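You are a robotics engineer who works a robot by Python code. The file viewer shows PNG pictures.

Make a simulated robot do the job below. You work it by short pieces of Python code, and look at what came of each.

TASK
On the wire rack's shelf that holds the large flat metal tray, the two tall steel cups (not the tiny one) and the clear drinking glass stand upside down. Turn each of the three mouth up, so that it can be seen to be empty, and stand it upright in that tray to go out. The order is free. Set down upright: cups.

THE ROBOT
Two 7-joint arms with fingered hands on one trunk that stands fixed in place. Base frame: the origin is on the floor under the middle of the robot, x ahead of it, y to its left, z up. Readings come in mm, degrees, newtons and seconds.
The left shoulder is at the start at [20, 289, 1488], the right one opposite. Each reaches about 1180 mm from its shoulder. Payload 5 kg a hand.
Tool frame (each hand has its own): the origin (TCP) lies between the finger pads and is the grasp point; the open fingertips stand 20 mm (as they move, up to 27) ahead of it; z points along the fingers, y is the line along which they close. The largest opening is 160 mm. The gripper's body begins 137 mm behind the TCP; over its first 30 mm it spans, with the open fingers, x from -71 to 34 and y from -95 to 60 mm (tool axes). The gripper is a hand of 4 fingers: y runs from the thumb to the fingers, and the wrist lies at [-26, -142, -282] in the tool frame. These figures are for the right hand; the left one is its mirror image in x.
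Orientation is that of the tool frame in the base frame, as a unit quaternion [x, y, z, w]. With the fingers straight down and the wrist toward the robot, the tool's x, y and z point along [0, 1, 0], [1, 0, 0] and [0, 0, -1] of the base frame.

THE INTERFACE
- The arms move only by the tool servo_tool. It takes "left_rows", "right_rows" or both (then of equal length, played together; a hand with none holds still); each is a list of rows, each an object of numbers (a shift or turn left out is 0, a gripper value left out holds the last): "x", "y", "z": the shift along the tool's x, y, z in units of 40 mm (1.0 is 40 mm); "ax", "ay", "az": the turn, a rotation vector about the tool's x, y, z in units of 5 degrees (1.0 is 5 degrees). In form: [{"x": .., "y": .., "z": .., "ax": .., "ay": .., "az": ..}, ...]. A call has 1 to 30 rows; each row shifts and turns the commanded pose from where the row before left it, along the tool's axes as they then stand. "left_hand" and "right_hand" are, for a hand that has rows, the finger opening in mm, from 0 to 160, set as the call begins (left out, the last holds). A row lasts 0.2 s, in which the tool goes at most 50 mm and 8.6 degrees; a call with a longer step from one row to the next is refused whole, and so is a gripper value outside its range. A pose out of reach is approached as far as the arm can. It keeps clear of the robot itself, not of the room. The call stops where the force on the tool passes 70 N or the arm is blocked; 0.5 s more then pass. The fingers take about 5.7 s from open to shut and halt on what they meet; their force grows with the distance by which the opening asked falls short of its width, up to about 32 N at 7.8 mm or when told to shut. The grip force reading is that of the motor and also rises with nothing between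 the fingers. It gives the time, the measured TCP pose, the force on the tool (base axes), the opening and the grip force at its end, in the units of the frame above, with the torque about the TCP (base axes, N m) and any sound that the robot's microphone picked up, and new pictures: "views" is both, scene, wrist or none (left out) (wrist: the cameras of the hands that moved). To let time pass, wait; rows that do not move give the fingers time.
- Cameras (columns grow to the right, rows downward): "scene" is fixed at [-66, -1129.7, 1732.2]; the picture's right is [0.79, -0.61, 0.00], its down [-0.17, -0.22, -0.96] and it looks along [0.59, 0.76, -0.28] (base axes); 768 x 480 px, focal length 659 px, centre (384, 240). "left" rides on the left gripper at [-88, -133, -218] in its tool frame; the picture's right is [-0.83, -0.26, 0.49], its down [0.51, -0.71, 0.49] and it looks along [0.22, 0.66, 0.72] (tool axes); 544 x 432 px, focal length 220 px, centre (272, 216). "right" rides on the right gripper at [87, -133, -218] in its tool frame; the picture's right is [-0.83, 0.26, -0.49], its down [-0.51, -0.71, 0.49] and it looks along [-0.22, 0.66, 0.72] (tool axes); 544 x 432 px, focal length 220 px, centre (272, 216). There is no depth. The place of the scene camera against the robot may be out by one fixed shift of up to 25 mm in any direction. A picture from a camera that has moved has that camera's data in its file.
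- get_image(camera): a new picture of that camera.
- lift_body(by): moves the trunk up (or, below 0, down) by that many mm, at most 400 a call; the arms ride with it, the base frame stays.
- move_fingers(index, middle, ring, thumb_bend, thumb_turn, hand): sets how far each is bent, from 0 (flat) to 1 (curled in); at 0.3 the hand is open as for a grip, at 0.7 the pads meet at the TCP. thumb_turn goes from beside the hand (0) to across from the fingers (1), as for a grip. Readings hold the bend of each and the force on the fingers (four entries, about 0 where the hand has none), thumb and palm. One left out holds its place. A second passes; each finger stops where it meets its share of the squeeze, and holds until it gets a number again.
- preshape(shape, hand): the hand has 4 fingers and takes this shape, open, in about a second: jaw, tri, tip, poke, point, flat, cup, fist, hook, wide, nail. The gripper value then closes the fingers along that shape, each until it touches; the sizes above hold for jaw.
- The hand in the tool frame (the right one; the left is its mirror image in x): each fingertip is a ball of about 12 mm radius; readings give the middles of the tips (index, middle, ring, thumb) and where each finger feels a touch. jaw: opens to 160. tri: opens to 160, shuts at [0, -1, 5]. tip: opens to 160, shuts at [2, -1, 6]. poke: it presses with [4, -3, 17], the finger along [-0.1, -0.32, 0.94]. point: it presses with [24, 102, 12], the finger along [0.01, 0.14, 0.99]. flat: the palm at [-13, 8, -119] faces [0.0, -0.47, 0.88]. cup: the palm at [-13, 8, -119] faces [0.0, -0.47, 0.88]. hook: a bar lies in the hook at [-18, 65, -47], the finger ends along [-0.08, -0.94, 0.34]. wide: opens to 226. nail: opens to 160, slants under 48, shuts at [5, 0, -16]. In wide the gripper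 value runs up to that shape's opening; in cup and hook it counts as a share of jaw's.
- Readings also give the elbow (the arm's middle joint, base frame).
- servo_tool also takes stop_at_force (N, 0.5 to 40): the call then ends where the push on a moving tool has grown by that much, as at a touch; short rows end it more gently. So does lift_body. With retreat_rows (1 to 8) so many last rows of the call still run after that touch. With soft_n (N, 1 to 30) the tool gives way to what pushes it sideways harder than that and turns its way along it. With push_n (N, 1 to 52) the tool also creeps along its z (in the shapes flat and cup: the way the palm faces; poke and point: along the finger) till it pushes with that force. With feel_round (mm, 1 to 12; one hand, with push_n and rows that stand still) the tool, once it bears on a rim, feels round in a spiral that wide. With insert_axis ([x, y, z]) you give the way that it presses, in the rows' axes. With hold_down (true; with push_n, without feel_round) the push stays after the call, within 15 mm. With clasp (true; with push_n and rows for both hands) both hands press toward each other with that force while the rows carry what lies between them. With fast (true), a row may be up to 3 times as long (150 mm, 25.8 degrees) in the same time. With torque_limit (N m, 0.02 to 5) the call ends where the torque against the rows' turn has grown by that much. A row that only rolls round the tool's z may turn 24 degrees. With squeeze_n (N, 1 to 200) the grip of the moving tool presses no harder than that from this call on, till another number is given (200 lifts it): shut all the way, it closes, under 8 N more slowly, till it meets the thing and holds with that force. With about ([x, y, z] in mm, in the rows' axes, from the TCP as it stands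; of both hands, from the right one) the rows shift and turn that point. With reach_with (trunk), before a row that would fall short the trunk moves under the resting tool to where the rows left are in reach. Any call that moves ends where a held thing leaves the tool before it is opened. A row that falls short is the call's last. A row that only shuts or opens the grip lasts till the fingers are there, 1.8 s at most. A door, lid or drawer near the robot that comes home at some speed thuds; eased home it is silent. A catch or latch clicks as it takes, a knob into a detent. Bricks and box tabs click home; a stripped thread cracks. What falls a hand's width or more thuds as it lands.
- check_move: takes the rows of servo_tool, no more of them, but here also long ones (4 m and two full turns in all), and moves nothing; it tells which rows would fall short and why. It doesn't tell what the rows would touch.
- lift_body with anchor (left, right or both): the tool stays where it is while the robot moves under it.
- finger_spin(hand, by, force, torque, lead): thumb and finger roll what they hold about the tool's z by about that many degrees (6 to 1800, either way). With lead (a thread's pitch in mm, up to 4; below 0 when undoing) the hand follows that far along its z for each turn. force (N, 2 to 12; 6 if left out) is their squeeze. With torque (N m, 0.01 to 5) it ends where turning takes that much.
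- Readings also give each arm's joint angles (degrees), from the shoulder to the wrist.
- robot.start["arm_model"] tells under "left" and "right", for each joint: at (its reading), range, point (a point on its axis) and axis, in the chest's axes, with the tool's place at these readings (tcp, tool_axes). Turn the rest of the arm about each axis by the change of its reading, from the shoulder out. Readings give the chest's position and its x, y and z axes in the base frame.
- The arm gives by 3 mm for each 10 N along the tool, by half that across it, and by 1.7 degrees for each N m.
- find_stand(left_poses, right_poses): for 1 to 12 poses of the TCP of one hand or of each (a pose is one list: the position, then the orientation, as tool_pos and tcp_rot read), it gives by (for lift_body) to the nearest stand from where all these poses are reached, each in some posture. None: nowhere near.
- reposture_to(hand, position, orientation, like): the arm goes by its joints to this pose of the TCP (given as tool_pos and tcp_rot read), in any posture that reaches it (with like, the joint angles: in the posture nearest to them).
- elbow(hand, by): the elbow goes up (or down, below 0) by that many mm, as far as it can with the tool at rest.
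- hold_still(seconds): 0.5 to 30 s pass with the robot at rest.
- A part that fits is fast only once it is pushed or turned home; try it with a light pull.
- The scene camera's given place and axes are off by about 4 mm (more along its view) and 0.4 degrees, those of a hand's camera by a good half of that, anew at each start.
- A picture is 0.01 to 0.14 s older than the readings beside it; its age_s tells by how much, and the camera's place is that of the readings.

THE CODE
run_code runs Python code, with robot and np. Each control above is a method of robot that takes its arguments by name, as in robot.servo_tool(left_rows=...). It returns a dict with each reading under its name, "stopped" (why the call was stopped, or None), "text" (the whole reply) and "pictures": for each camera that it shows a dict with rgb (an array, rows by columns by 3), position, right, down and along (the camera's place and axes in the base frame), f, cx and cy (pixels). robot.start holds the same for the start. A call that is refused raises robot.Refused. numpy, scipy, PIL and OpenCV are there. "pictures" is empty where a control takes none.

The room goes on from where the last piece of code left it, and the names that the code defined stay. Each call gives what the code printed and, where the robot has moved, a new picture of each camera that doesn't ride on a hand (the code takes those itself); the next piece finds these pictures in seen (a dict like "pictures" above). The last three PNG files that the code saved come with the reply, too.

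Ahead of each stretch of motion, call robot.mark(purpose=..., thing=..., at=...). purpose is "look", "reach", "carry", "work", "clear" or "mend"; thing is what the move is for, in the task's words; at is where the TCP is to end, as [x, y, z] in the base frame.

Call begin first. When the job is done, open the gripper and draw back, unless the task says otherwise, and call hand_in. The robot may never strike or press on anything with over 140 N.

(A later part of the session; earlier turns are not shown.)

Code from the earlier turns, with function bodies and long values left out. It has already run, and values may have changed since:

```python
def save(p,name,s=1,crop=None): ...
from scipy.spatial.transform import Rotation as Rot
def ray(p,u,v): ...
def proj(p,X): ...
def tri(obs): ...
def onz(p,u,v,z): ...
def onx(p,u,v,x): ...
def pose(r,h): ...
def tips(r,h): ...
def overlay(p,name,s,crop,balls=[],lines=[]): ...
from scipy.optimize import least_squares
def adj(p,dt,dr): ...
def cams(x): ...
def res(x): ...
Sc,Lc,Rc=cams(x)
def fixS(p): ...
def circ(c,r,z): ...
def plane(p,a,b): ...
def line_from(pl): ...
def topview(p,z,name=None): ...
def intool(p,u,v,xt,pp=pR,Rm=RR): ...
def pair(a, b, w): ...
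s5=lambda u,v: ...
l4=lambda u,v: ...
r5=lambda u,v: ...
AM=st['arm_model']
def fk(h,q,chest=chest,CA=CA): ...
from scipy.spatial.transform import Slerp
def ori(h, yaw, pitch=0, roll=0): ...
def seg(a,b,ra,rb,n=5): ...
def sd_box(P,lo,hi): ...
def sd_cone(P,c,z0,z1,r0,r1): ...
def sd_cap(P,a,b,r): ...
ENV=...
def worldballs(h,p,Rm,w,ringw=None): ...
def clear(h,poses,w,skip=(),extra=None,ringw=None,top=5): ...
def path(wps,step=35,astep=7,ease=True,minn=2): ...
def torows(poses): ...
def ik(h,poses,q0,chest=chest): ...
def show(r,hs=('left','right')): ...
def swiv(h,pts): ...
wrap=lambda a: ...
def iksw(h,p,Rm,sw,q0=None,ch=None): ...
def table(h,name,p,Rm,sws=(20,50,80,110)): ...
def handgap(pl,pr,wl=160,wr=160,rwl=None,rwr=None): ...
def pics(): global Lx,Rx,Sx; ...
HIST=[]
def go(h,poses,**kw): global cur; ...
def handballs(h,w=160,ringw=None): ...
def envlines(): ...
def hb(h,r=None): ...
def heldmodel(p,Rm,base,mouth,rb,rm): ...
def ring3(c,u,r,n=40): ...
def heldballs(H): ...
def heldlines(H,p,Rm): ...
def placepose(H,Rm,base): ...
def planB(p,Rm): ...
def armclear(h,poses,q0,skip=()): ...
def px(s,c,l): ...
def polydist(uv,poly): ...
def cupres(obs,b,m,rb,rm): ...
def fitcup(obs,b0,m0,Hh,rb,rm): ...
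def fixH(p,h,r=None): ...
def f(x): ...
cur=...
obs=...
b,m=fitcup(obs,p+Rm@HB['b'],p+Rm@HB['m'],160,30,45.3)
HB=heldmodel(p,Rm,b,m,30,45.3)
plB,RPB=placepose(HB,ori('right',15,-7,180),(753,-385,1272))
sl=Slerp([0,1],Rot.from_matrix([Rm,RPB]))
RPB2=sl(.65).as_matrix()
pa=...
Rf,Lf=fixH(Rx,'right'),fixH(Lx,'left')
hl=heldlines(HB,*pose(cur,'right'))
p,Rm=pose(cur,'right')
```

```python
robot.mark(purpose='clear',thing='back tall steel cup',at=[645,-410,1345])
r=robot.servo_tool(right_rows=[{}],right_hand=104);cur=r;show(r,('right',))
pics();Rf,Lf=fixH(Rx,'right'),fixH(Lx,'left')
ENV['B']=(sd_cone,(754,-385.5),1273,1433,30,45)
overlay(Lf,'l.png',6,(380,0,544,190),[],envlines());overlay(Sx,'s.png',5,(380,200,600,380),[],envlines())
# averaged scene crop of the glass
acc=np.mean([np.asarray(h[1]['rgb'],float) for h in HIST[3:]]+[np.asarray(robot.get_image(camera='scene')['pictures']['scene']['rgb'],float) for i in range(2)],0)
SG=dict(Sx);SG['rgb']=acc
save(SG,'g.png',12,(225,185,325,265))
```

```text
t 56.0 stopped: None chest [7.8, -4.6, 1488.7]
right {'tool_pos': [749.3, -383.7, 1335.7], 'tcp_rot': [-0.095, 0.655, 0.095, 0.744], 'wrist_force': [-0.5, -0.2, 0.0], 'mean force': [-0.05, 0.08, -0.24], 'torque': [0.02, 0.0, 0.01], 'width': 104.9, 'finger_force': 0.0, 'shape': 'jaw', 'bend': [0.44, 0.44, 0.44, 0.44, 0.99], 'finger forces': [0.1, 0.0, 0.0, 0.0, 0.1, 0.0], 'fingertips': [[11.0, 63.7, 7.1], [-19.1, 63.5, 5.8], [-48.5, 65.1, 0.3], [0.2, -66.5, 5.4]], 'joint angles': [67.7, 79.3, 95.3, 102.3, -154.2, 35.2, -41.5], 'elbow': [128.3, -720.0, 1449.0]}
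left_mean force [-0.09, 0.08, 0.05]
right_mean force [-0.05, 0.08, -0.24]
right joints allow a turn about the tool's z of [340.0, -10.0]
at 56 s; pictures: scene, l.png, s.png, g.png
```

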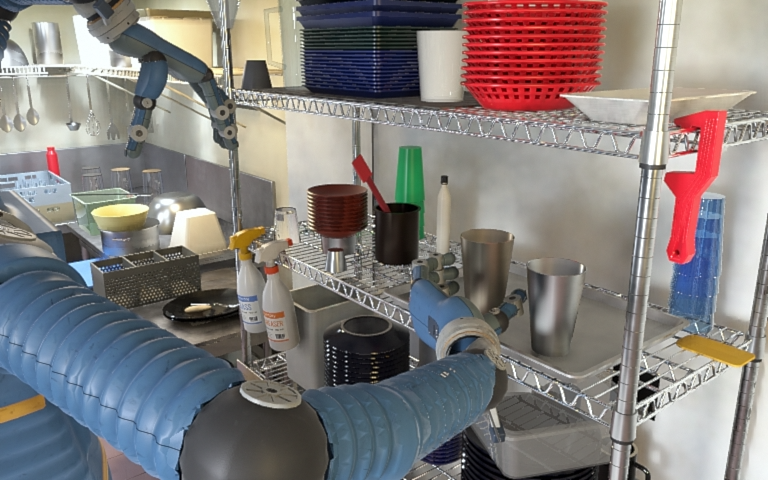

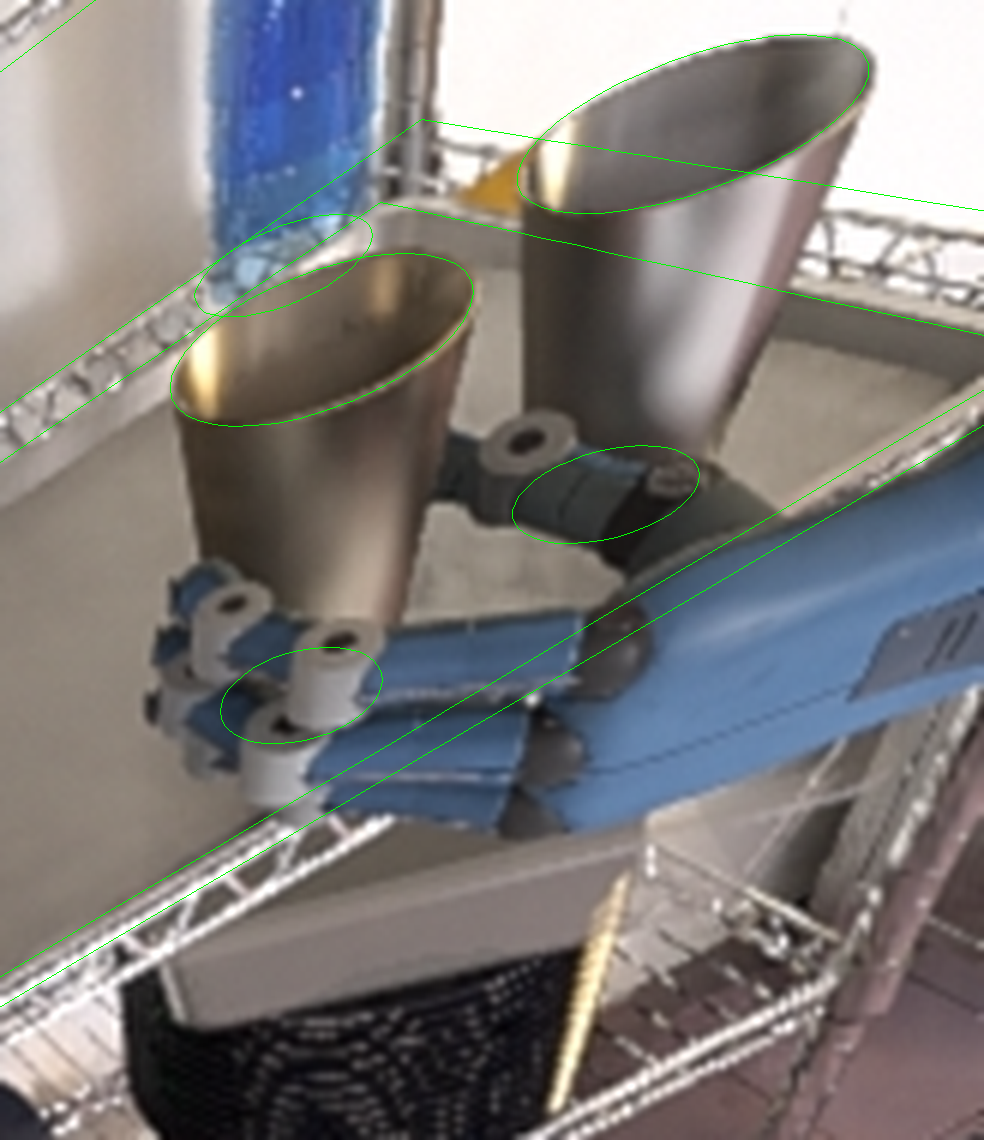

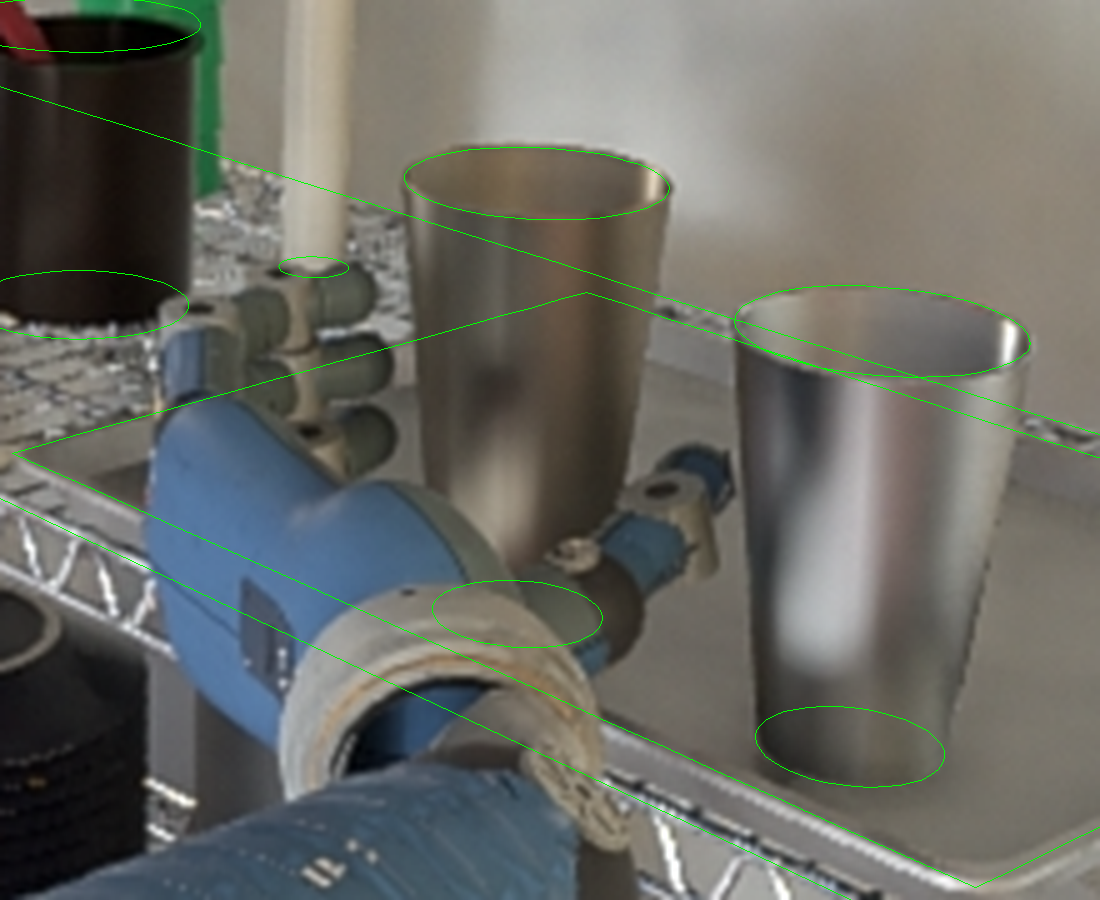

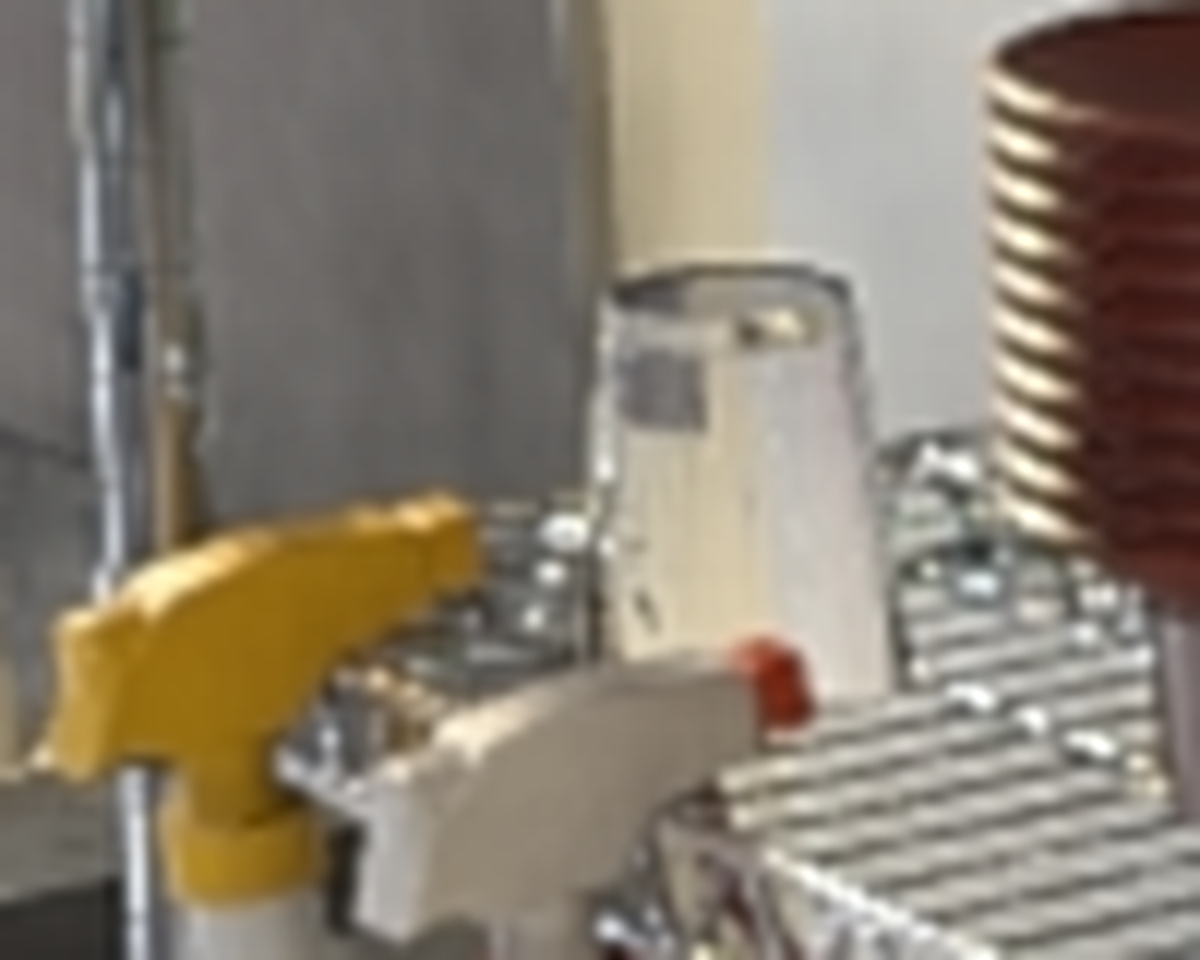

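```python
R1=fixH(HIST[0][3],'right',HIST[0][0])
obsG=[(SG,'b',px(12,(225,185),[(603,295),(852,290),(730,259),(660,266),(810,265)])),
(SG,'s',px(12,(225,185),[(586,620),(595,400),(904,660),(870,420)])),
(SG,'m',px(12,(225,185),[(860,708)])),
(Rc,'s',px(6,(0,0),[(35,185),(138,390)])),
(Rc,'m',px(6,(0,0),[(148,425),(110,445)]))]
def fG(x): return cupres(obsG,np.array([x[0],x[1],x[2]]),np.array([x[0],x[1],1263]),x[3],x[4])
s=least_squares(fG,[760,315,1350,27,35],diff_step=1e-5,loss='soft_l1');print(s.x,s.fun)
g=s.x;ENV['G']=(sd_cone,(g[0],g[1]),1263,g[2],g[4],g[3])
gl=[circ(g,g[3],g[2]),circ(g,g[4],1263)]
overlay(SG,'g.png',10,(225,185,325,265),[],gl);overlay(R1,'r.png',12,(215,150,300,235),[],gl);overlay(Rc,'l.png',8,(-50,0,70,120),[],gl)
print('collar',tri([(SG,220+310/6,140+780/6),(R1,130+508/5,150+120/5)]),'ycollar',tri([(SG,225+240/12,185+860/12),(R1,130+552/5,150+70/5)]),'nozzle',tri([(SG,225+772/12,185+685/12),(R1,130+553/5,150+260/5),(Rc,85/6,480/6)]))
```

```text
[ 760.5  317.  1346.9   26.4   35.2] [ 0.1  0.   0.1  0.1  0.1 -0.2  0.2 -0.5 -0.3  1.1 -0.1  0.2  0.8  0.9]
collar (array([ 675.4,  249. , 1218.5]), [array([ 0.1, -0. ]), array([-0. , -0.1])]) ycollar (array([ 673.3,  384.7, 1220.5]), [array([ 0.6, -0.5]), array([-0. , -0.7])]) nozzle (array([ 733.6,  257. , 1278.1]), [array([ 0.3, -0.2]), array([ 0. , -0.5]), array([0.3, 0. ])])
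at 56 s; pictures: g.png, r.png, l.png
```

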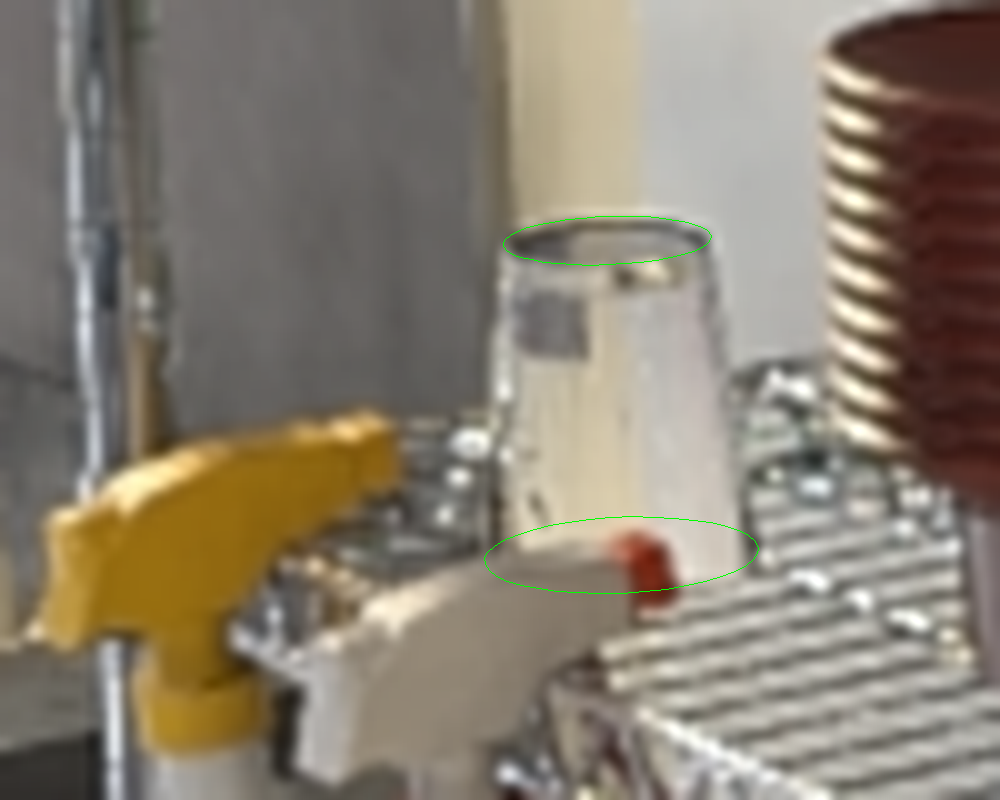

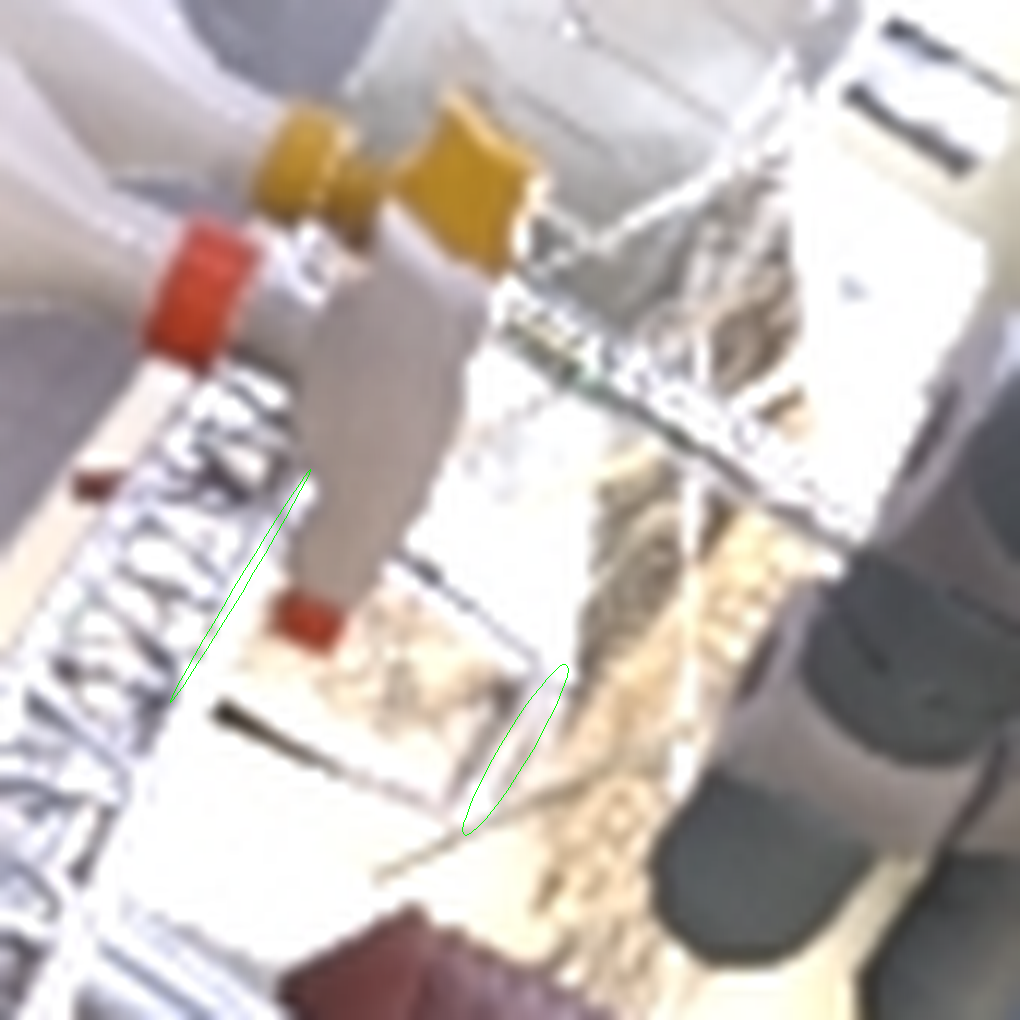

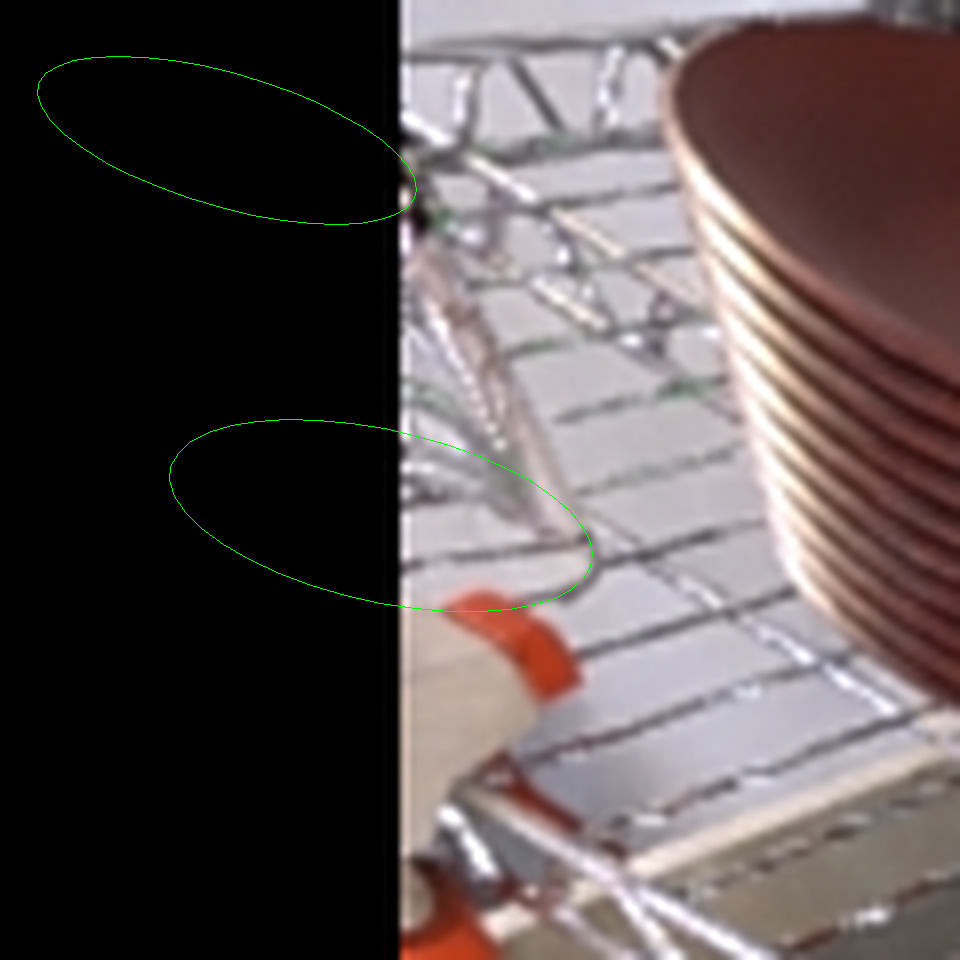

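```python
ENV['spray1']=(sd_box,(640,234,1200),(740,270,1289));ENV['spray2']=(sd_box,(640,370,1200),(740,408,1289))
G0=np.array([760.5,317,1347.]);GH=84
def leftpick(yaw,th,d=17):
    Rm=ori('left',yaw,th,0);return G0-[0,0,d]-Rm@np.array([4,0,5.5]),Rm
for yaw in [-50,-60,-70]:
    for th in [65,70,75,80]:
        p,Rm=leftpick(yaw,th)
        print(yaw,th,clear('left',[(p,Rm),(p+[-5,0,30],Rm),(p+[-60,0,45],Rm)],90,skip=('G',),ringw=160,top=3))
```

```text
-50 65 [(15.1, 'postL', 'ring', 2), (25.8, 'upper', 'cam', 1), (30.7, 'spray1', 'thumb', 0)]
-50 70 [(11.6, 'upper', 'cam', 1), (20.1, 'postL', 'ring', 2), (30.4, 'spray1', 'thumb', 0)]
-50 75 [(-2.5, 'upper', 'cam', 1), (25.7, 'postL', 'ring', 2), (30.1, 'spray1', 'thumb', 0)]
-50 80 [(-16.6, 'upper', 'cam', 1), (29.7, 'spray1', 'thumb', 0), (31.3, 'postL', 'ring', 2)]
-60 65 [(18.6, 'postL', 'ring', 2), (32.7, 'spray1', 'thumb', 0), (33.7, 'upper', 'flange', 1)]
-60 70 [(22.2, 'upper', 'flange', 1), (25.3, 'postL', 'ring', 2), (32.3, 'spray1', 'thumb', 0)]
-60 75 [(11.3, 'upper', 'flange', 1), (32.0, 'spray1', 'thumb', 0), (32.7, 'postL', 'ring', 2)]
-60 80 [(1.7, 'upper', 'flange', 1), (31.6, 'spray1', 'thumb', 0), (40.8, 'postL', 'ring', 2)]
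-70 65 [(19.5, 'postL', 'ring', 2), (26.6, 'upper', 'flange', 1), (36.3, 'spray1', 'thumb', 0)]
-70 70 [(16.4, 'upper', 'flange', 1), (27.8, 'postL', 'ring', 2), (36.0, 'spray1', 'thumb', 0)]
-70 75 [(7.3, 'upper', 'flange', 1), (35.6, 'spray1', 'thumb', 0), (36.9, 'postL', 'ring', 2)]
-70 80 [(-0.6, 'upper', 'flange', 1), (35.3, 'spray1', 'thumb', 0), (46.5, 'postL', 'ring', 2)]
at 56 s; pictures: none, as the robot has not moved
```

```python
gG,RG=leftpick(-60,70)
preG=gG-RG[:,2]*25+np.array([-55,-25,45.])
pl0=pose(cur,'left');pr0=pose(cur,'right')
paL=path([pl0,(preG,RG),(gG,RG)])
oL=ik('left',paL,cur['left_joint angles']);print(oL[-1],max(o[2] for o in oL))
print(robot.check_move(left_rows=torows(paL))['text'])
qG=oL[-1][0]
HG=heldmodel(gG,RG,G0,G0-[0,0,GH],26.4,35.2)
def rightgrip(b,m,e,th=15,s=48,az=0):
    u=(m-b)/np.linalg.norm(m-b);e=e-u*(e@u);e/=np.linalg.norm(e);e=Rot.from_rotvec(u*np.radians(az)).apply(e)
    t=np.radians(th);z=e*np.cos(t)-u*np.sin(t);x=-u*np.cos(t)-e*np.sin(t);Rm=np.c_[x,np.cross(z,x),z]
    return b+u*s-z*5,Rm
def margin(h,o):
    rg=np.array(AM[h]['range']);Q=np.array([x[0] for x in o]);M=np.minimum(Q-rg[:,0],rg[:,1]-Q);return M.min(0).round(0),round(max(x[2] for x in o),3)
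outG=[(gG,RG),(gG+[-12,-4,40],RG),(gG+[-130,-70,62],RG)]
outR=[pr0,(pr0[0]+[-95,-25,8],pr0[1])]
for yaw in [-45,-65]:
  for pit in [0,25]:
    for ro in [0,25]:
      for az in [0,-20,20]:
        RL=ori('left',yaw,pit,ro);pL=np.array([715,-120,1420.])
        b=pL+RL@HG['b'];m=pL+RL@HG['m'];pH,RH=rightgrip(b,m,RL[:,1],az=az)
        if az==0: o1=ik('left',path(outG+[(pL,RL)],step=47,astep=8),qG);print('L',yaw,pit,ro,o1[-1][0].round(0),o1[-1][1].round(0),margin('left',o1),clear('left',[(pL,RL)],80,ringw=160,top=2))
        o2=ik('right',path(outR+[(pH-RH[:,2]*90,RH),(pH,RH)],step=47,astep=8),cur['right_joint angles'])
        print('   R',az,RH[:,2].round(2).tolist(),o2[-1][0].round(0),margin('right',o2[4:]),handgap((pL,RL),(pH,RH),80,85,160,160),clear('right',[(pH,RH)],90,ringw=160,top=2))
```

```text
(array([121.1,  53.7,  63.1, 106.4,  70. ,  61.9, -84.4]), array([ 275.1,  630.7, 1624.6]), np.float64(0.0009163875766715118)) 0.0009163875766715118
every row is in reach
left fingertips at the last pose, as now bent (base frame): [[846.0, 351.0, 1338.0], [833.0, 376.0, 1327.0], [819.0, 402.0, 1322.0], [681.0, 269.0, 1336.0]]
L -45 0 0 [ 96.  15.  71. 117.  -2.  93.  18.] [ 459.  370. 1523.] (array([39., 38., 76.,  6., 90., 22., 86.]), np.float64(0.001)) [(53.9, 'pot', 'ring', 0), (58.2, 'tiny', 'ring', 0)]
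   R 0 [0.51, 0.85, 0.09] [ 80.  52.  71.  97. -97.  65.  21.] (array([ 89.,  57.,  61.,  34.,  12.,  47., 133.]), np.float64(0.0)) (36.4, 'idx', 'thumb') [(8.4, 'rimF', 'palm', 0), (17.1, 'shelf', 'flange', 0)]
   R -20 [0.39, 0.89, -0.22] [  89.   59.   71.  102. -105.   41.   37.] (array([ 79.,  57.,  61.,  33.,  10.,  71., 124.]), np.float64(0.0)) (30.7, 'thumb', 'thumb') [(26.6, 'B', 'palm', 0), (37.7, 'rimF', 'flange', 0)]
   R 20 [0.55, 0.73, 0.4] [ 70.  41.  76.  87. -97.  87.  14.] (array([ 95.,  58.,  61.,  35.,  12.,  23., 132.]), np.float64(0.0)) (21.2, 'idx', 'thumb') [(-13.1, 'rimF', 'palm', 0), (-3.7, 'shelf', 'palm', 0)]
L -45 0 25 [ 92.  16.  67. 114. -22.  94.   1.] [ 458.  380. 1490.] (array([39., 39., 79.,  4., 90., 21., 86.]), np.float64(0.001)) [(45.2, 'pot', 'ring', 0), (48.9, 'spat', 'ring', 0)]
   R 0 [0.42, 0.76, 0.49] [  69.   36.   76.   75. -101.   93.   25.] (array([ 94.,  58.,  61.,  35.,  12.,  16., 132.]), np.float64(0.001)) (36.4, 'idx', 'thumb') [(-37.3, 'shelf', 'palm', 0), (-25.2, 'floor', 'palm', 0)]
   R -20 [0.4, 0.9, 0.18] [  79.   46.   70.   87. -104.   74.   31.] (array([ 90.,  57.,  61.,  35.,  11.,  37., 134.]), np.float64(0.0)) (30.7, 'thumb', 'thumb') [(-18.4, 'rimF', 'flange', 0), (-16.6, 'shelf', 'flange', 0)]
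   R 20 [0.37, 0.55, 0.75] [  62.   22.   85.   57. -100.  109.   26.] (array([ 96.,  45.,  59.,  36.,  12.,   1., 131.]), np.float64(0.001)) (21.2, 'idx', 'thumb') [(-30.4, 'rimL', 'thumb', 0), (-29.7, 'shelf', 'palm', 0)]
L -45 25 0 [113.  13.  72. 115.  34.  84.   4.] [ 431.  360. 1649.] (array([39., 36., 75., 12., 90., 31., 86.]), np.float64(0.001)) [(58.6, 'pot', 'ring', 0), (73.0, 'spat', 'idx', 0)]
   R 0 [0.55, 0.81, 0.18] [ 75.  51.  73. 107. -77.  68.  21.] (array([ 92.,  57.,  61.,  32.,  13.,  45., 132.]), np.float64(0.0)) (36.4, 'idx', 'thumb') [(14.7, 'rimF', 'palm', 0), (33.7, 'floor', 'palm', 0)]
   R -20 [0.35, 0.94, -0.05] [ 86.  58.  69. 106. -87.  45.  40.] (array([ 82.,  57.,  61.,  33.,  12.,  68., 121.]), np.float64(0.001)) (30.7, 'thumb', 'thumb') [(27.1, 'rimF', 'palm', 0), (46.3, 'B', 'palm', 0)]
   R 20 [0.68, 0.61, 0.42] [ 63.  41.  81. 100. -79.  87.  11.] (array([ 96.,  57.,  62.,  34.,  14.,  23., 130.]), np.float64(0.0)) (21.2, 'idx', 'thumb') [(5.4, 'rimF', 'palm', 0), (23.6, 'floor', 'palm', 0)]
L -45 25 25 [108.  17.  69. 119.  12.  83. -13.] [ 438.  389. 1612.] (array([39., 40., 77.,  8., 90., 32., 86.]), np.float64(0.001)) [(42.9, 'spat', 'ring', 0), (45.7, 'pot', 'ring', 0)]
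   R 0 [0.58, 0.6, 0.55] [ 62.  35.  83.  90. -85.  92.  21.] (array([ 96.,  58.,  62.,  35.,  13.,  18., 131.]), np.float64(0.001)) (36.4, 'idx', 'thumb') [(-20.7, 'rimF', 'palm', 0), (-4.9, 'shelf', 'palm', 0)]
   R -20 [0.47, 0.82, 0.32] [ 73.  46.  73.  97. -85.  75.  31.] (array([ 92.,  57.,  61.,  34.,  12.,  36., 132.]), np.float64(0.0)) (30.7, 'thumb', 'thumb') [(-10.1, 'rimF', 'palm', 0), (2.9, 'floor', 'palm', 0)]
   R 20 [0.6, 0.32, 0.73] [ 54.  22.  94.  77. -89. 104.  16.] (array([ 97.,  45.,  53.,  36.,  14.,   6., 129.]), np.float64(0.001)) (21.2, 'idx', 'thumb') [(-22.0, 'rimF', 'palm', 0), (-13.3, 'shelf', 'palm', 0)]
L -65 0 0 [ 86.  30.  81. 118. -13.  61.   9.] [ 422.  482. 1457.] (array([39., 53., 66.,  9., 90., 41., 86.]), np.float64(0.001)) [(43.9, 'pot', 'ring', 0), (53.1, 'tiny', 'ring', 0)]
   R 0 [0.77, 0.63, 0.09] [ 74.  53.  76. 111. -79.  70. -12.] (array([ 94.,  57.,  61.,  25.,  14.,  43., 131.]), np.float64(0.0)) (36.4, 'idx', 'thumb') [(42.0, 'rimL', 'thumb', 0), (42.2, 'rimF', 'thumb', 0)]
   R -20 [0.67, 0.71, -0.22] [ 84.  62.  75. 119. -65.  46. -12.] (array([ 86.,  57.,  61.,  17.,  14.,  69., 131.]), np.float64(0.0)) (30.7, 'thumb', 'thumb') [(55.8, 'rimL', 'thumb', 0), (56.1, 'rimF', 'thumb', 0)]
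   R 20 [0.77, 0.5, 0.4] [ 65.  42.  81.  96. -91.  89. -13.] (array([ 97.,  58.,  62.,  35.,  14.,  21., 129.]), np.float64(0.0)) (21.2, 'idx', 'thumb') [(18.7, 'rimL', 'thumb', 0), (18.8, 'rimF', 'thumb', 0)]
L -65 0 25 [ 82.  30.  79. 113. -38.  59.   2.] [ 417.  484. 1423.] (array([39., 53., 68.,  6., 90., 41., 86.]), np.float64(0.001)) [(33.6, 'pot', 'ring', 0), (40.4, 'spat', 'ring', 0)]
   R 0 [0.66, 0.57, 0.49] [ 65.  39.  80.  86. -97.  93.  -1.] (array([ 96.,  58.,  62.,  35.,  14.,  17., 130.]), np.float64(0.0)) (36.4, 'idx', 'thumb') [(2.9, 'rimF', 'palm', 0), (5.6, 'rimL', 'thumb', 0)]
   R -20 [0.68, 0.71, 0.18] [ 74.  51.  75. 102. -90.  73.   0.] (array([ 94.,  57.,  61.,  34.,  13.,  39., 132.]), np.float64(0.0)) (30.7, 'thumb', 'thumb') [(29.7, 'rimF', 'palm', 0), (33.9, 'rimL', 'thumb', 0)]
   R 20 [0.54, 0.39, 0.75] [  60.   24.   89.   65. -103.  109.    2.] (array([ 97.,  47.,  57.,  36.,  14.,   1., 129.]), np.float64(0.001)) (21.2, 'idx', 'thumb') [(-23.8, 'shelf', 'palm', 0), (-21.0, 'rimF', 'palm', 0)]
L -65 25 0 [106.  27.  77. 117.  26.  60. -14.] [ 418.  465. 1592.] (array([39., 50., 70., 13., 90., 40., 86.]), np.float64(0.001)) [(41.0, 'pot', 'ring', 0), (50.9, 'spat', 'palm', 0)]
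   R 0 [0.8, 0.57, 0.18] [ 67.  47.  80. 114. -66.  82.  -7.] (array([ 96.,  57.,  62.,  21.,  15.,  30., 130.]), np.float64(0.0)) (36.4, 'idx', 'thumb') [(50.0, 'rimL', 'thumb', 0), (50.4, 'rimF', 'thumb', 0)]
   R -20 [0.65, 0.76, -0.05] [ 80.  58.  73. 120. -57.  59.   2.] (array([ 90.,  57.,  61.,  17.,  14.,  56., 131.]), np.float64(0.001)) (30.7, 'thumb', 'thumb') [(56.5, 'B', 'ring', 0), (59.5, 'rimL', 'thumb', 0)]
   R 20 [0.84, 0.34, 0.42] [ 55.  34.  91. 101. -79.  96. -13.] (array([ 97.,  57.,  56.,  34.,  15.,  13., 128.]), np.float64(0.0)) (21.2, 'idx', 'thumb') [(42.0, 'rimF', 'palm', 0), (44.6, 'rimL', 'thumb', 0)]
L -65 25 25 [ 98.  32.  77. 118.   2.  53. -25.] [ 414.  495. 1539.] (array([39., 55., 70., 10., 90., 41., 86.]), np.float64(0.001)) [(24.9, 'spat', 'ring', 0), (41.6, 'pot', 'ring', 0)]
   R 0 [0.75, 0.37, 0.55] [ 55.  31.  91.  92. -85.  98.  -2.] (array([ 97.,  54.,  56.,  35.,  15.,  11., 129.]), np.float64(0.0)) (36.4, 'idx', 'thumb') [(15.2, 'rimF', 'palm', 0), (29.4, 'shelf', 'palm', 0)]
   R -20 [0.73, 0.61, 0.32] [ 66.  44.  80. 105. -76.  84.   3.] (array([ 96.,  57.,  62.,  32.,  14.,  27., 130.]), np.float64(0.0)) (30.7, 'thumb', 'thumb') [(24.1, 'rimF', 'palm', 0), (34.2, 'rimL', 'thumb', 0)]
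   R 20 [0.68, 0.1, 0.73] [ 50.  17. 101.  72. -95. 110.  -1.] (array([ 97.,  40.,  46.,  35.,  15.,   1., 127.]), np.float64(0.0)) (21.2, 'idx', 'thumb') [(9.0, 'rimF', 'palm', 0), (9.0, 'rimL', 'palm', 0)]
at 56 s; pictures: scene
```

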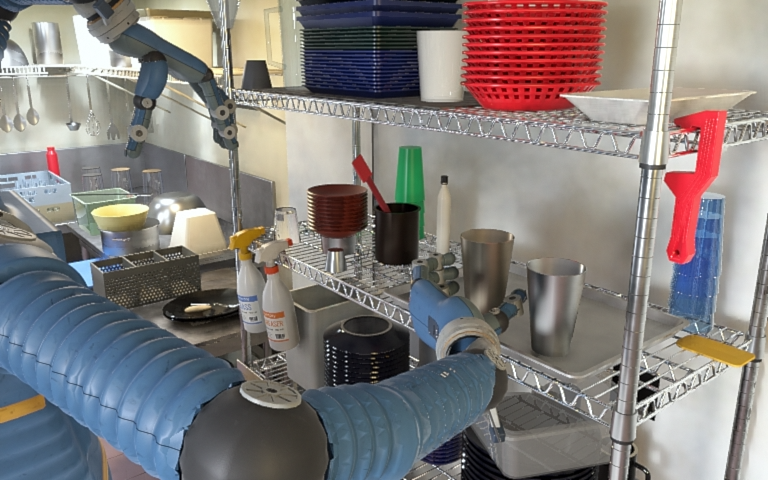

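```python
robot.mark(purpose='reach',thing='clear drinking glass',at=gG.tolist())
r=robot.preshape(shape='tri',hand='left');cur=r;show(r,('left',))
def pathn(wps,n,**k):
    lo=1.0
    for f in np.linspace(1,.15,200):
        pa=path(wps,step=k.get('step',40)*f,astep=k.get('astep',7.5)*f)
        if len(pa)>=n+1: break
    assert len(pa)==n+1,len(pa)
    return pa
RLh=ori('left',-65,10,-5);pLh=np.array([728,-128,1420.])
pH,RH=rightgrip(pLh+RLh@HG['b'],pLh+RLh@HG['m'],RLh[:,1],az=-8)
waitR=(pH-RH[:,2]*125+[0,-15,5],RH)
pl0=pose(cur,'left');pr0=pose(cur,'right')
wR=[pr0,(pr0[0]+[-90,-24,8],pr0[1],1.6),(np.array([632,-375,1358]),ori('right',20,-5,160)),waitR]
preG=gG+np.array([-62,-20,62.])
paR=pathn(wR,20);paL=pathn([pl0,(preG,RG)],20)
print(waitR[0],clear('right',paR[:3],112),clear('right',paR[2:5],128),clear('right',paR[4:],160))
print(clear('left',paL,120,ringw=160),clear('left',paL[:10],160))
print(min(handgap(a,b) for a,b in zip(paL,paR)),handgap((pLh,RLh),waitR,70,160,160))
print(armclear('left',paL+[(gG,RG)],cur['left_joint angles']))
print(robot.check_move(left_rows=torows(paL),right_rows=torows(paR))['text'])
```

```text
t 56.9 stopped: None chest [7.7, -4.6, 1488.7]
left {'tool_pos': [410.1, 69.1, 1570.1], 'tcp_rot': [0.707, 0.708, 0.0, -0.001], 'wrist_force': [-0.7, -0.7, 0.3], 'torque': [0.02, 0.03, -0.01], 'width': 157.7, 'finger_force': 0.1, 'shape': 'tri', 'bend': [0.31, 0.3, 0.92, 0.3, 0.97], 'finger forces': [0.0, 0.0, 0.0, 0.0, 0.0, 0.1], 'fingertips': [[-14.7, 91.2, 5.1], [15.7, 92.1, 5.7], [45.5, -12.0, -79.6], [0.5, -92.6, 3.6]], 'joint angles': [155.3, 33.5, 80.7, 122.4, 113.2, 83.5, -94.3], 'elbow': [189.4, 505.4, 1840.5]}
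Traceback (most recent call last):
  File "code41", line 17, in <module>
    paR=pathn(wR,20);paL=pathn([pl0,(preG,RG)],20)
  File "code41", line 9, in pathn
    assert len(pa)==n+1,len(pa)
           ^^^^^^^^^^^^
AssertionError: 23
at 57 s; pictures: scene
```

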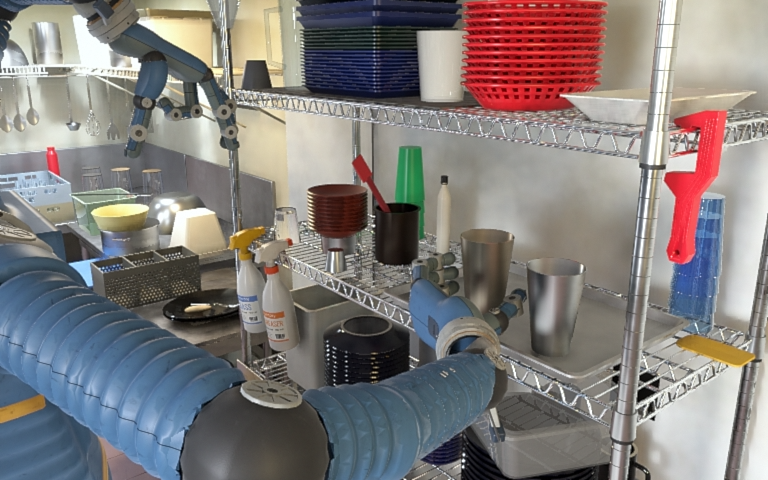

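```python
_hb=handballs
def handballs(h,w=160,ringw=None):
    if ringw!='tri': return _hb(h,w,ringw)
    b,n=_hb('right',w);n=np.array(n)
    for k in ['idx','mid']: b[n==k,0]+=np.linspace(0,3.6,(n==k).sum())
    b[n=='ring']=np.array(seg((-56,45,-120),(-52,38,-50),15,15,4)+seg((-52,38,-50),(-48,-3,-52),15,14,4)[1:]+seg((-48,-3,-52),(-45.5,-12,-80),14,13,3)[1:])
    if h=='left': b[:,0]*=-1
    return b,[str(x) for x in n]
def leftpick(yaw,th,d=18):
    Rm=ori('left',yaw,th,0);return G0-[0,0,d]-Rm@np.array([0.5,-2,5.3]),Rm
gG,RG=leftpick(-60,71);HG=heldmodel(gG,RG,G0,G0-[0,0,GH],26.4,35.2)
pH,RH=rightgrip(pLh+RLh@HG['b'],pLh+RLh@HG['m'],RLh[:,1],s=52,az=-8)
waitR=(pH-RH[:,2]*125+[0,-15,5],RH)
wR=[pr0,(pr0[0]+[-90,-24,8],pr0[1],1.6),(np.array([632,-375,1358]),ori('right',20,-5,160)),waitR]
preG=gG+np.array([-58,-18,62.])
paR=path(wR,step=40,astep=7.5);paL=pathn([pl0,(preG,RG)],len(paR)-1)
print(waitR[0],clear('right',paR[:3],112),clear('right',paR[2:5],128),clear('right',paR[4:],160))
print(clear('left',paL,100,ringw='tri'),clear('left',paL[:10],160,ringw='tri'))
print(min(handgap(a,b) for a,b in zip(paL,paR)),handgap((pLh,RLh),waitR,70,160,'tri'))
print(armclear('left',paL+[(gG,RG)],cur['left_joint angles']))
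print(robot.check_move(left_rows=torows(paL),right_rows=torows(paR))['text'])
pics();overlay(Sx,'s.png',7,(90,0,260,170),list(zip(*worldballs('left',*pose(cur,'left'),158,'tri')[:2])))
```

```text
[ 645.  -264.1 1416.9] [(9.4, 'rimF', 'idx', 0), (15.2, 'B', 'thumb', 0), (19.1, 'A', 'thumb', 1), (28.3, 'floor', 'idx', 0), (37.2, 'shelf', 'idx', 0)] [(11.6, 'A', 'thumb', 0), (21.9, 'rimF', 'idx', 0), (39.4, 'B', 'mid', 0), (41.8, 'floor', 'idx', 0), (49.8, 'shelf', 'idx', 0)] [(21.1, 'rimF', 'thumb', 6), (26.2, 'A', 'thumb', 0), (34.8, 'B', 'ring', 18), (39.4, 'floor', 'thumb', 7), (43.4, 'shelf', 'thumb', 7)]
[(25.6, 'G', 'mid', 22), (35.3, 'upper', 'palm', 16), (41.7, 'postL', 'ring', 22), (64.2, 'bowls', 'idx', 18), (87.8, 'spray2', 'mid', 22)] [(76.8, 'upper', 'mid', 9), (135.7, 'bowls', 'idx', 9), (192.5, 'spat', 'idx', 9), (195.8, 'spray1', 'mid', 9), (204.3, 'G', 'mid', 9)]
(415.2, 'ring', 'idx') (110.4, 'thumb', 'thumb')
([(53.0, 'upper', 23), (98.9, 'postL', 23), (232.1, 'bowls', 23), (233.2, 'G', 23)], array([120.6,  53.5,  63.6, 106. ,  70.1,  62.8, -85.2]), array([ 277. ,  629.9, 1623.2]))
every row is in reach
left fingertips at the last pose, as now bent (base frame): [[790.0, 334.0, 1398.0], [776.0, 360.0, 1387.0], [658.0, 356.0, 1459.0], [623.0, 255.0, 1395.0]]
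right fingertips at the last pose, as now bent (base frame): [[670.0, -274.0, 1477.0], [686.0, -294.0, 1461.0], [698.0, -318.0, 1447.0], [623.0, -238.0, 1360.0]]
at 57 s; pictures: scene, s.png
```

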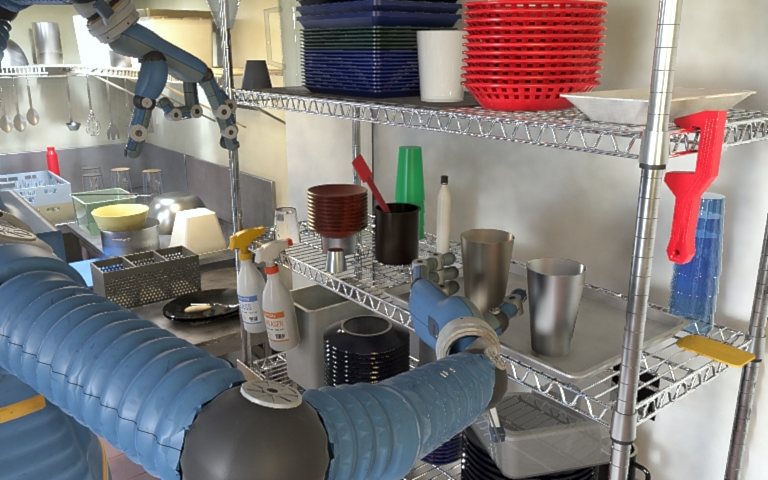

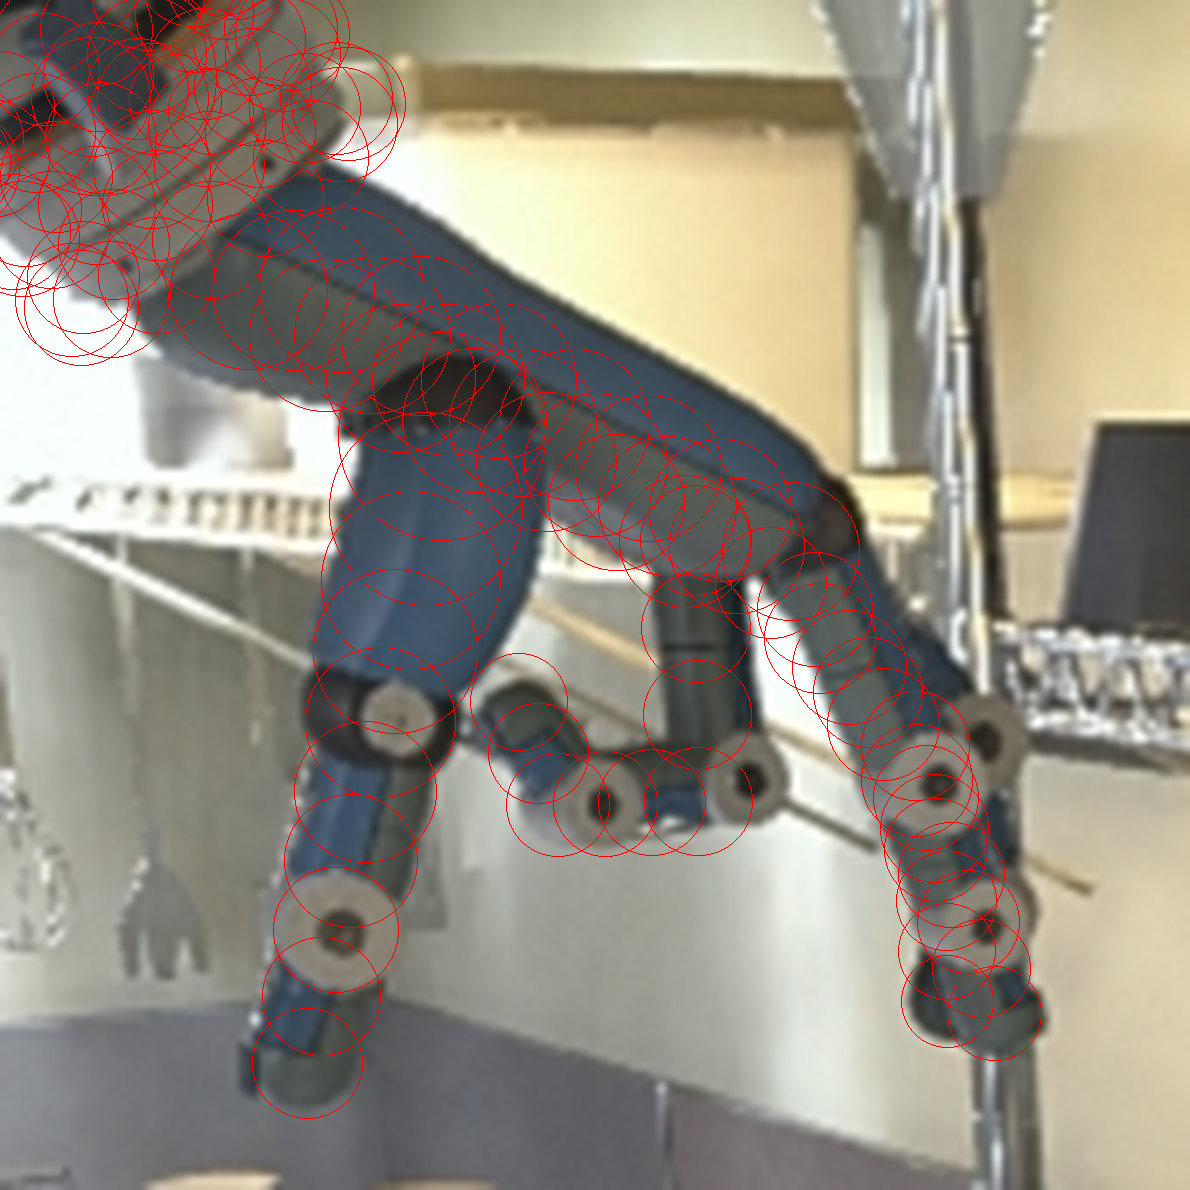

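```python
_hb2=handballs
def handballs(h,w=160,ringw=None):
    b,n=_hb2('right',w,ringw);ex=[]
    for xx in [-48,-19,12]: ex+=seg((xx,-55,-198),(xx,50,-128),18,17,7)
    ex+=[(-19,102-.3*(160-w)/2,-62,14)]
    b=np.r_[b,np.array(ex)];n=list(n)+['back']*len(ex)
    if h=='left': b[:,0]*=-1
    return b,n
sl=Slerp([0,1],Rot.from_matrix([pl0[1],RG]))
paL=pathn([pl0,(np.array([570,215,1445.]),sl(.68).as_matrix()),(preG,RG)],len(paR)-1)
cL=clear('left',paL,100,ringw='tri');cR=clear('right',paR,105);print(cL,cR)
t=robot.check_move(left_rows=torows(paL),right_rows=torows(paR))['text'];print(t[:200])
if t.startswith('every') and cL[0][0]>20 and cR[0][0]>8:
    r=robot.servo_tool(left_rows=torows(paL),right_rows=torows(paR),left_hand=88);cur=r;show(r)
    pics();Rf,Lf=fixH(Rx,'right'),fixH(Lx,'left')
    overlay(Lf,'l.png',2.5,None,[],envlines());overlay(Sx,'s.png',4,(150,60,420,300),[],[]);overlay(Rf,'r.png',2,None,[],gl)
```

```text
[(25.6, 'G', 'mid', 22), (30.9, 'upper', 'back', 22), (41.7, 'postL', 'back', 22), (72.1, 'bowls', 'idx', 19), (87.8, 'spray2', 'mid', 22)] [(9.4, 'rimF', 'idx', 0), (12.0, 'B', 'thumb', 0), (22.5, 'A', 'thumb', 1), (28.3, 'floor', 'idx', 0), (37.1, 'shelf', 'idx', 0)]
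every row is in reach
left fingertips at the last pose, as now bent (base frame): [[790.0, 334.0, 1398.0], [776.0, 360.0, 1387.0], [659.0, 356.0, 1458.0], [623.0, 255.0, 1395.0]]
right fingertips at t
t 62.7 stopped: None chest [9.4, -1.4, 1488.7]
left {'tool_pos': [703.8, 305.2, 1398.1], 'tcp_rot': [0.492, 0.854, -0.084, 0.144], 'wrist_force': [0.1, -0.6, 0.8], 'torque': [-0.02, -0.02, 0.02], 'width': 88.1, 'finger_force': 0.1, 'shape': 'tri', 'bend': [0.48, 0.48, 0.95, 0.48, 1.0], 'finger forces': [0.1, 0.0, 0.1, 0.0, 0.0, 0.1], 'fingertips': [[-15.6, 55.9, 6.4], [16.3, 56.8, 5.8], [44.4, -11.2, -85.9], [-0.2, -58.0, 5.0]], 'joint angles': [135.9, 54.8, 56.4, 114.7, 77.2, 65.6, -82.5], 'elbow': [231.0, 636.7, 1678.8]}
right {'tool_pos': [644.7, -263.7, 1416.3], 'tcp_rot': [0.464, 0.565, 0.675, 0.095], 'wrist_force': [0.5, -0.4, -0.5], 'torque': [-0.02, -0.01, 0.03], 'width': 105.0, 'finger_force': 0.1, 'shape': 'jaw', 'bend': [0.44, 0.44, 0.44, 0.44, 0.99], 'finger forces': [0.1, 0.0, 0.0, 0.0, 0.0, 0.1], 'fingertips': [[11.0, 63.7, 7.1], [-19.1, 63.5, 5.8], [-48.5, 65.1, 0.3], [0.6, -64.6, 5.4]], 'joint angles': [61.3, 78.3, 92.2, 129.3, -75.5, 53.3, -3.7], 'elbow': [132.8, -720.9, 1431.6]}
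left joints allow a turn about the tool's z of [60.0, -320.0]
right joints allow a turn about the tool's z of [50.0, -100.0]
at 63 s; pictures: scene, l.png, s.png, r.png
```

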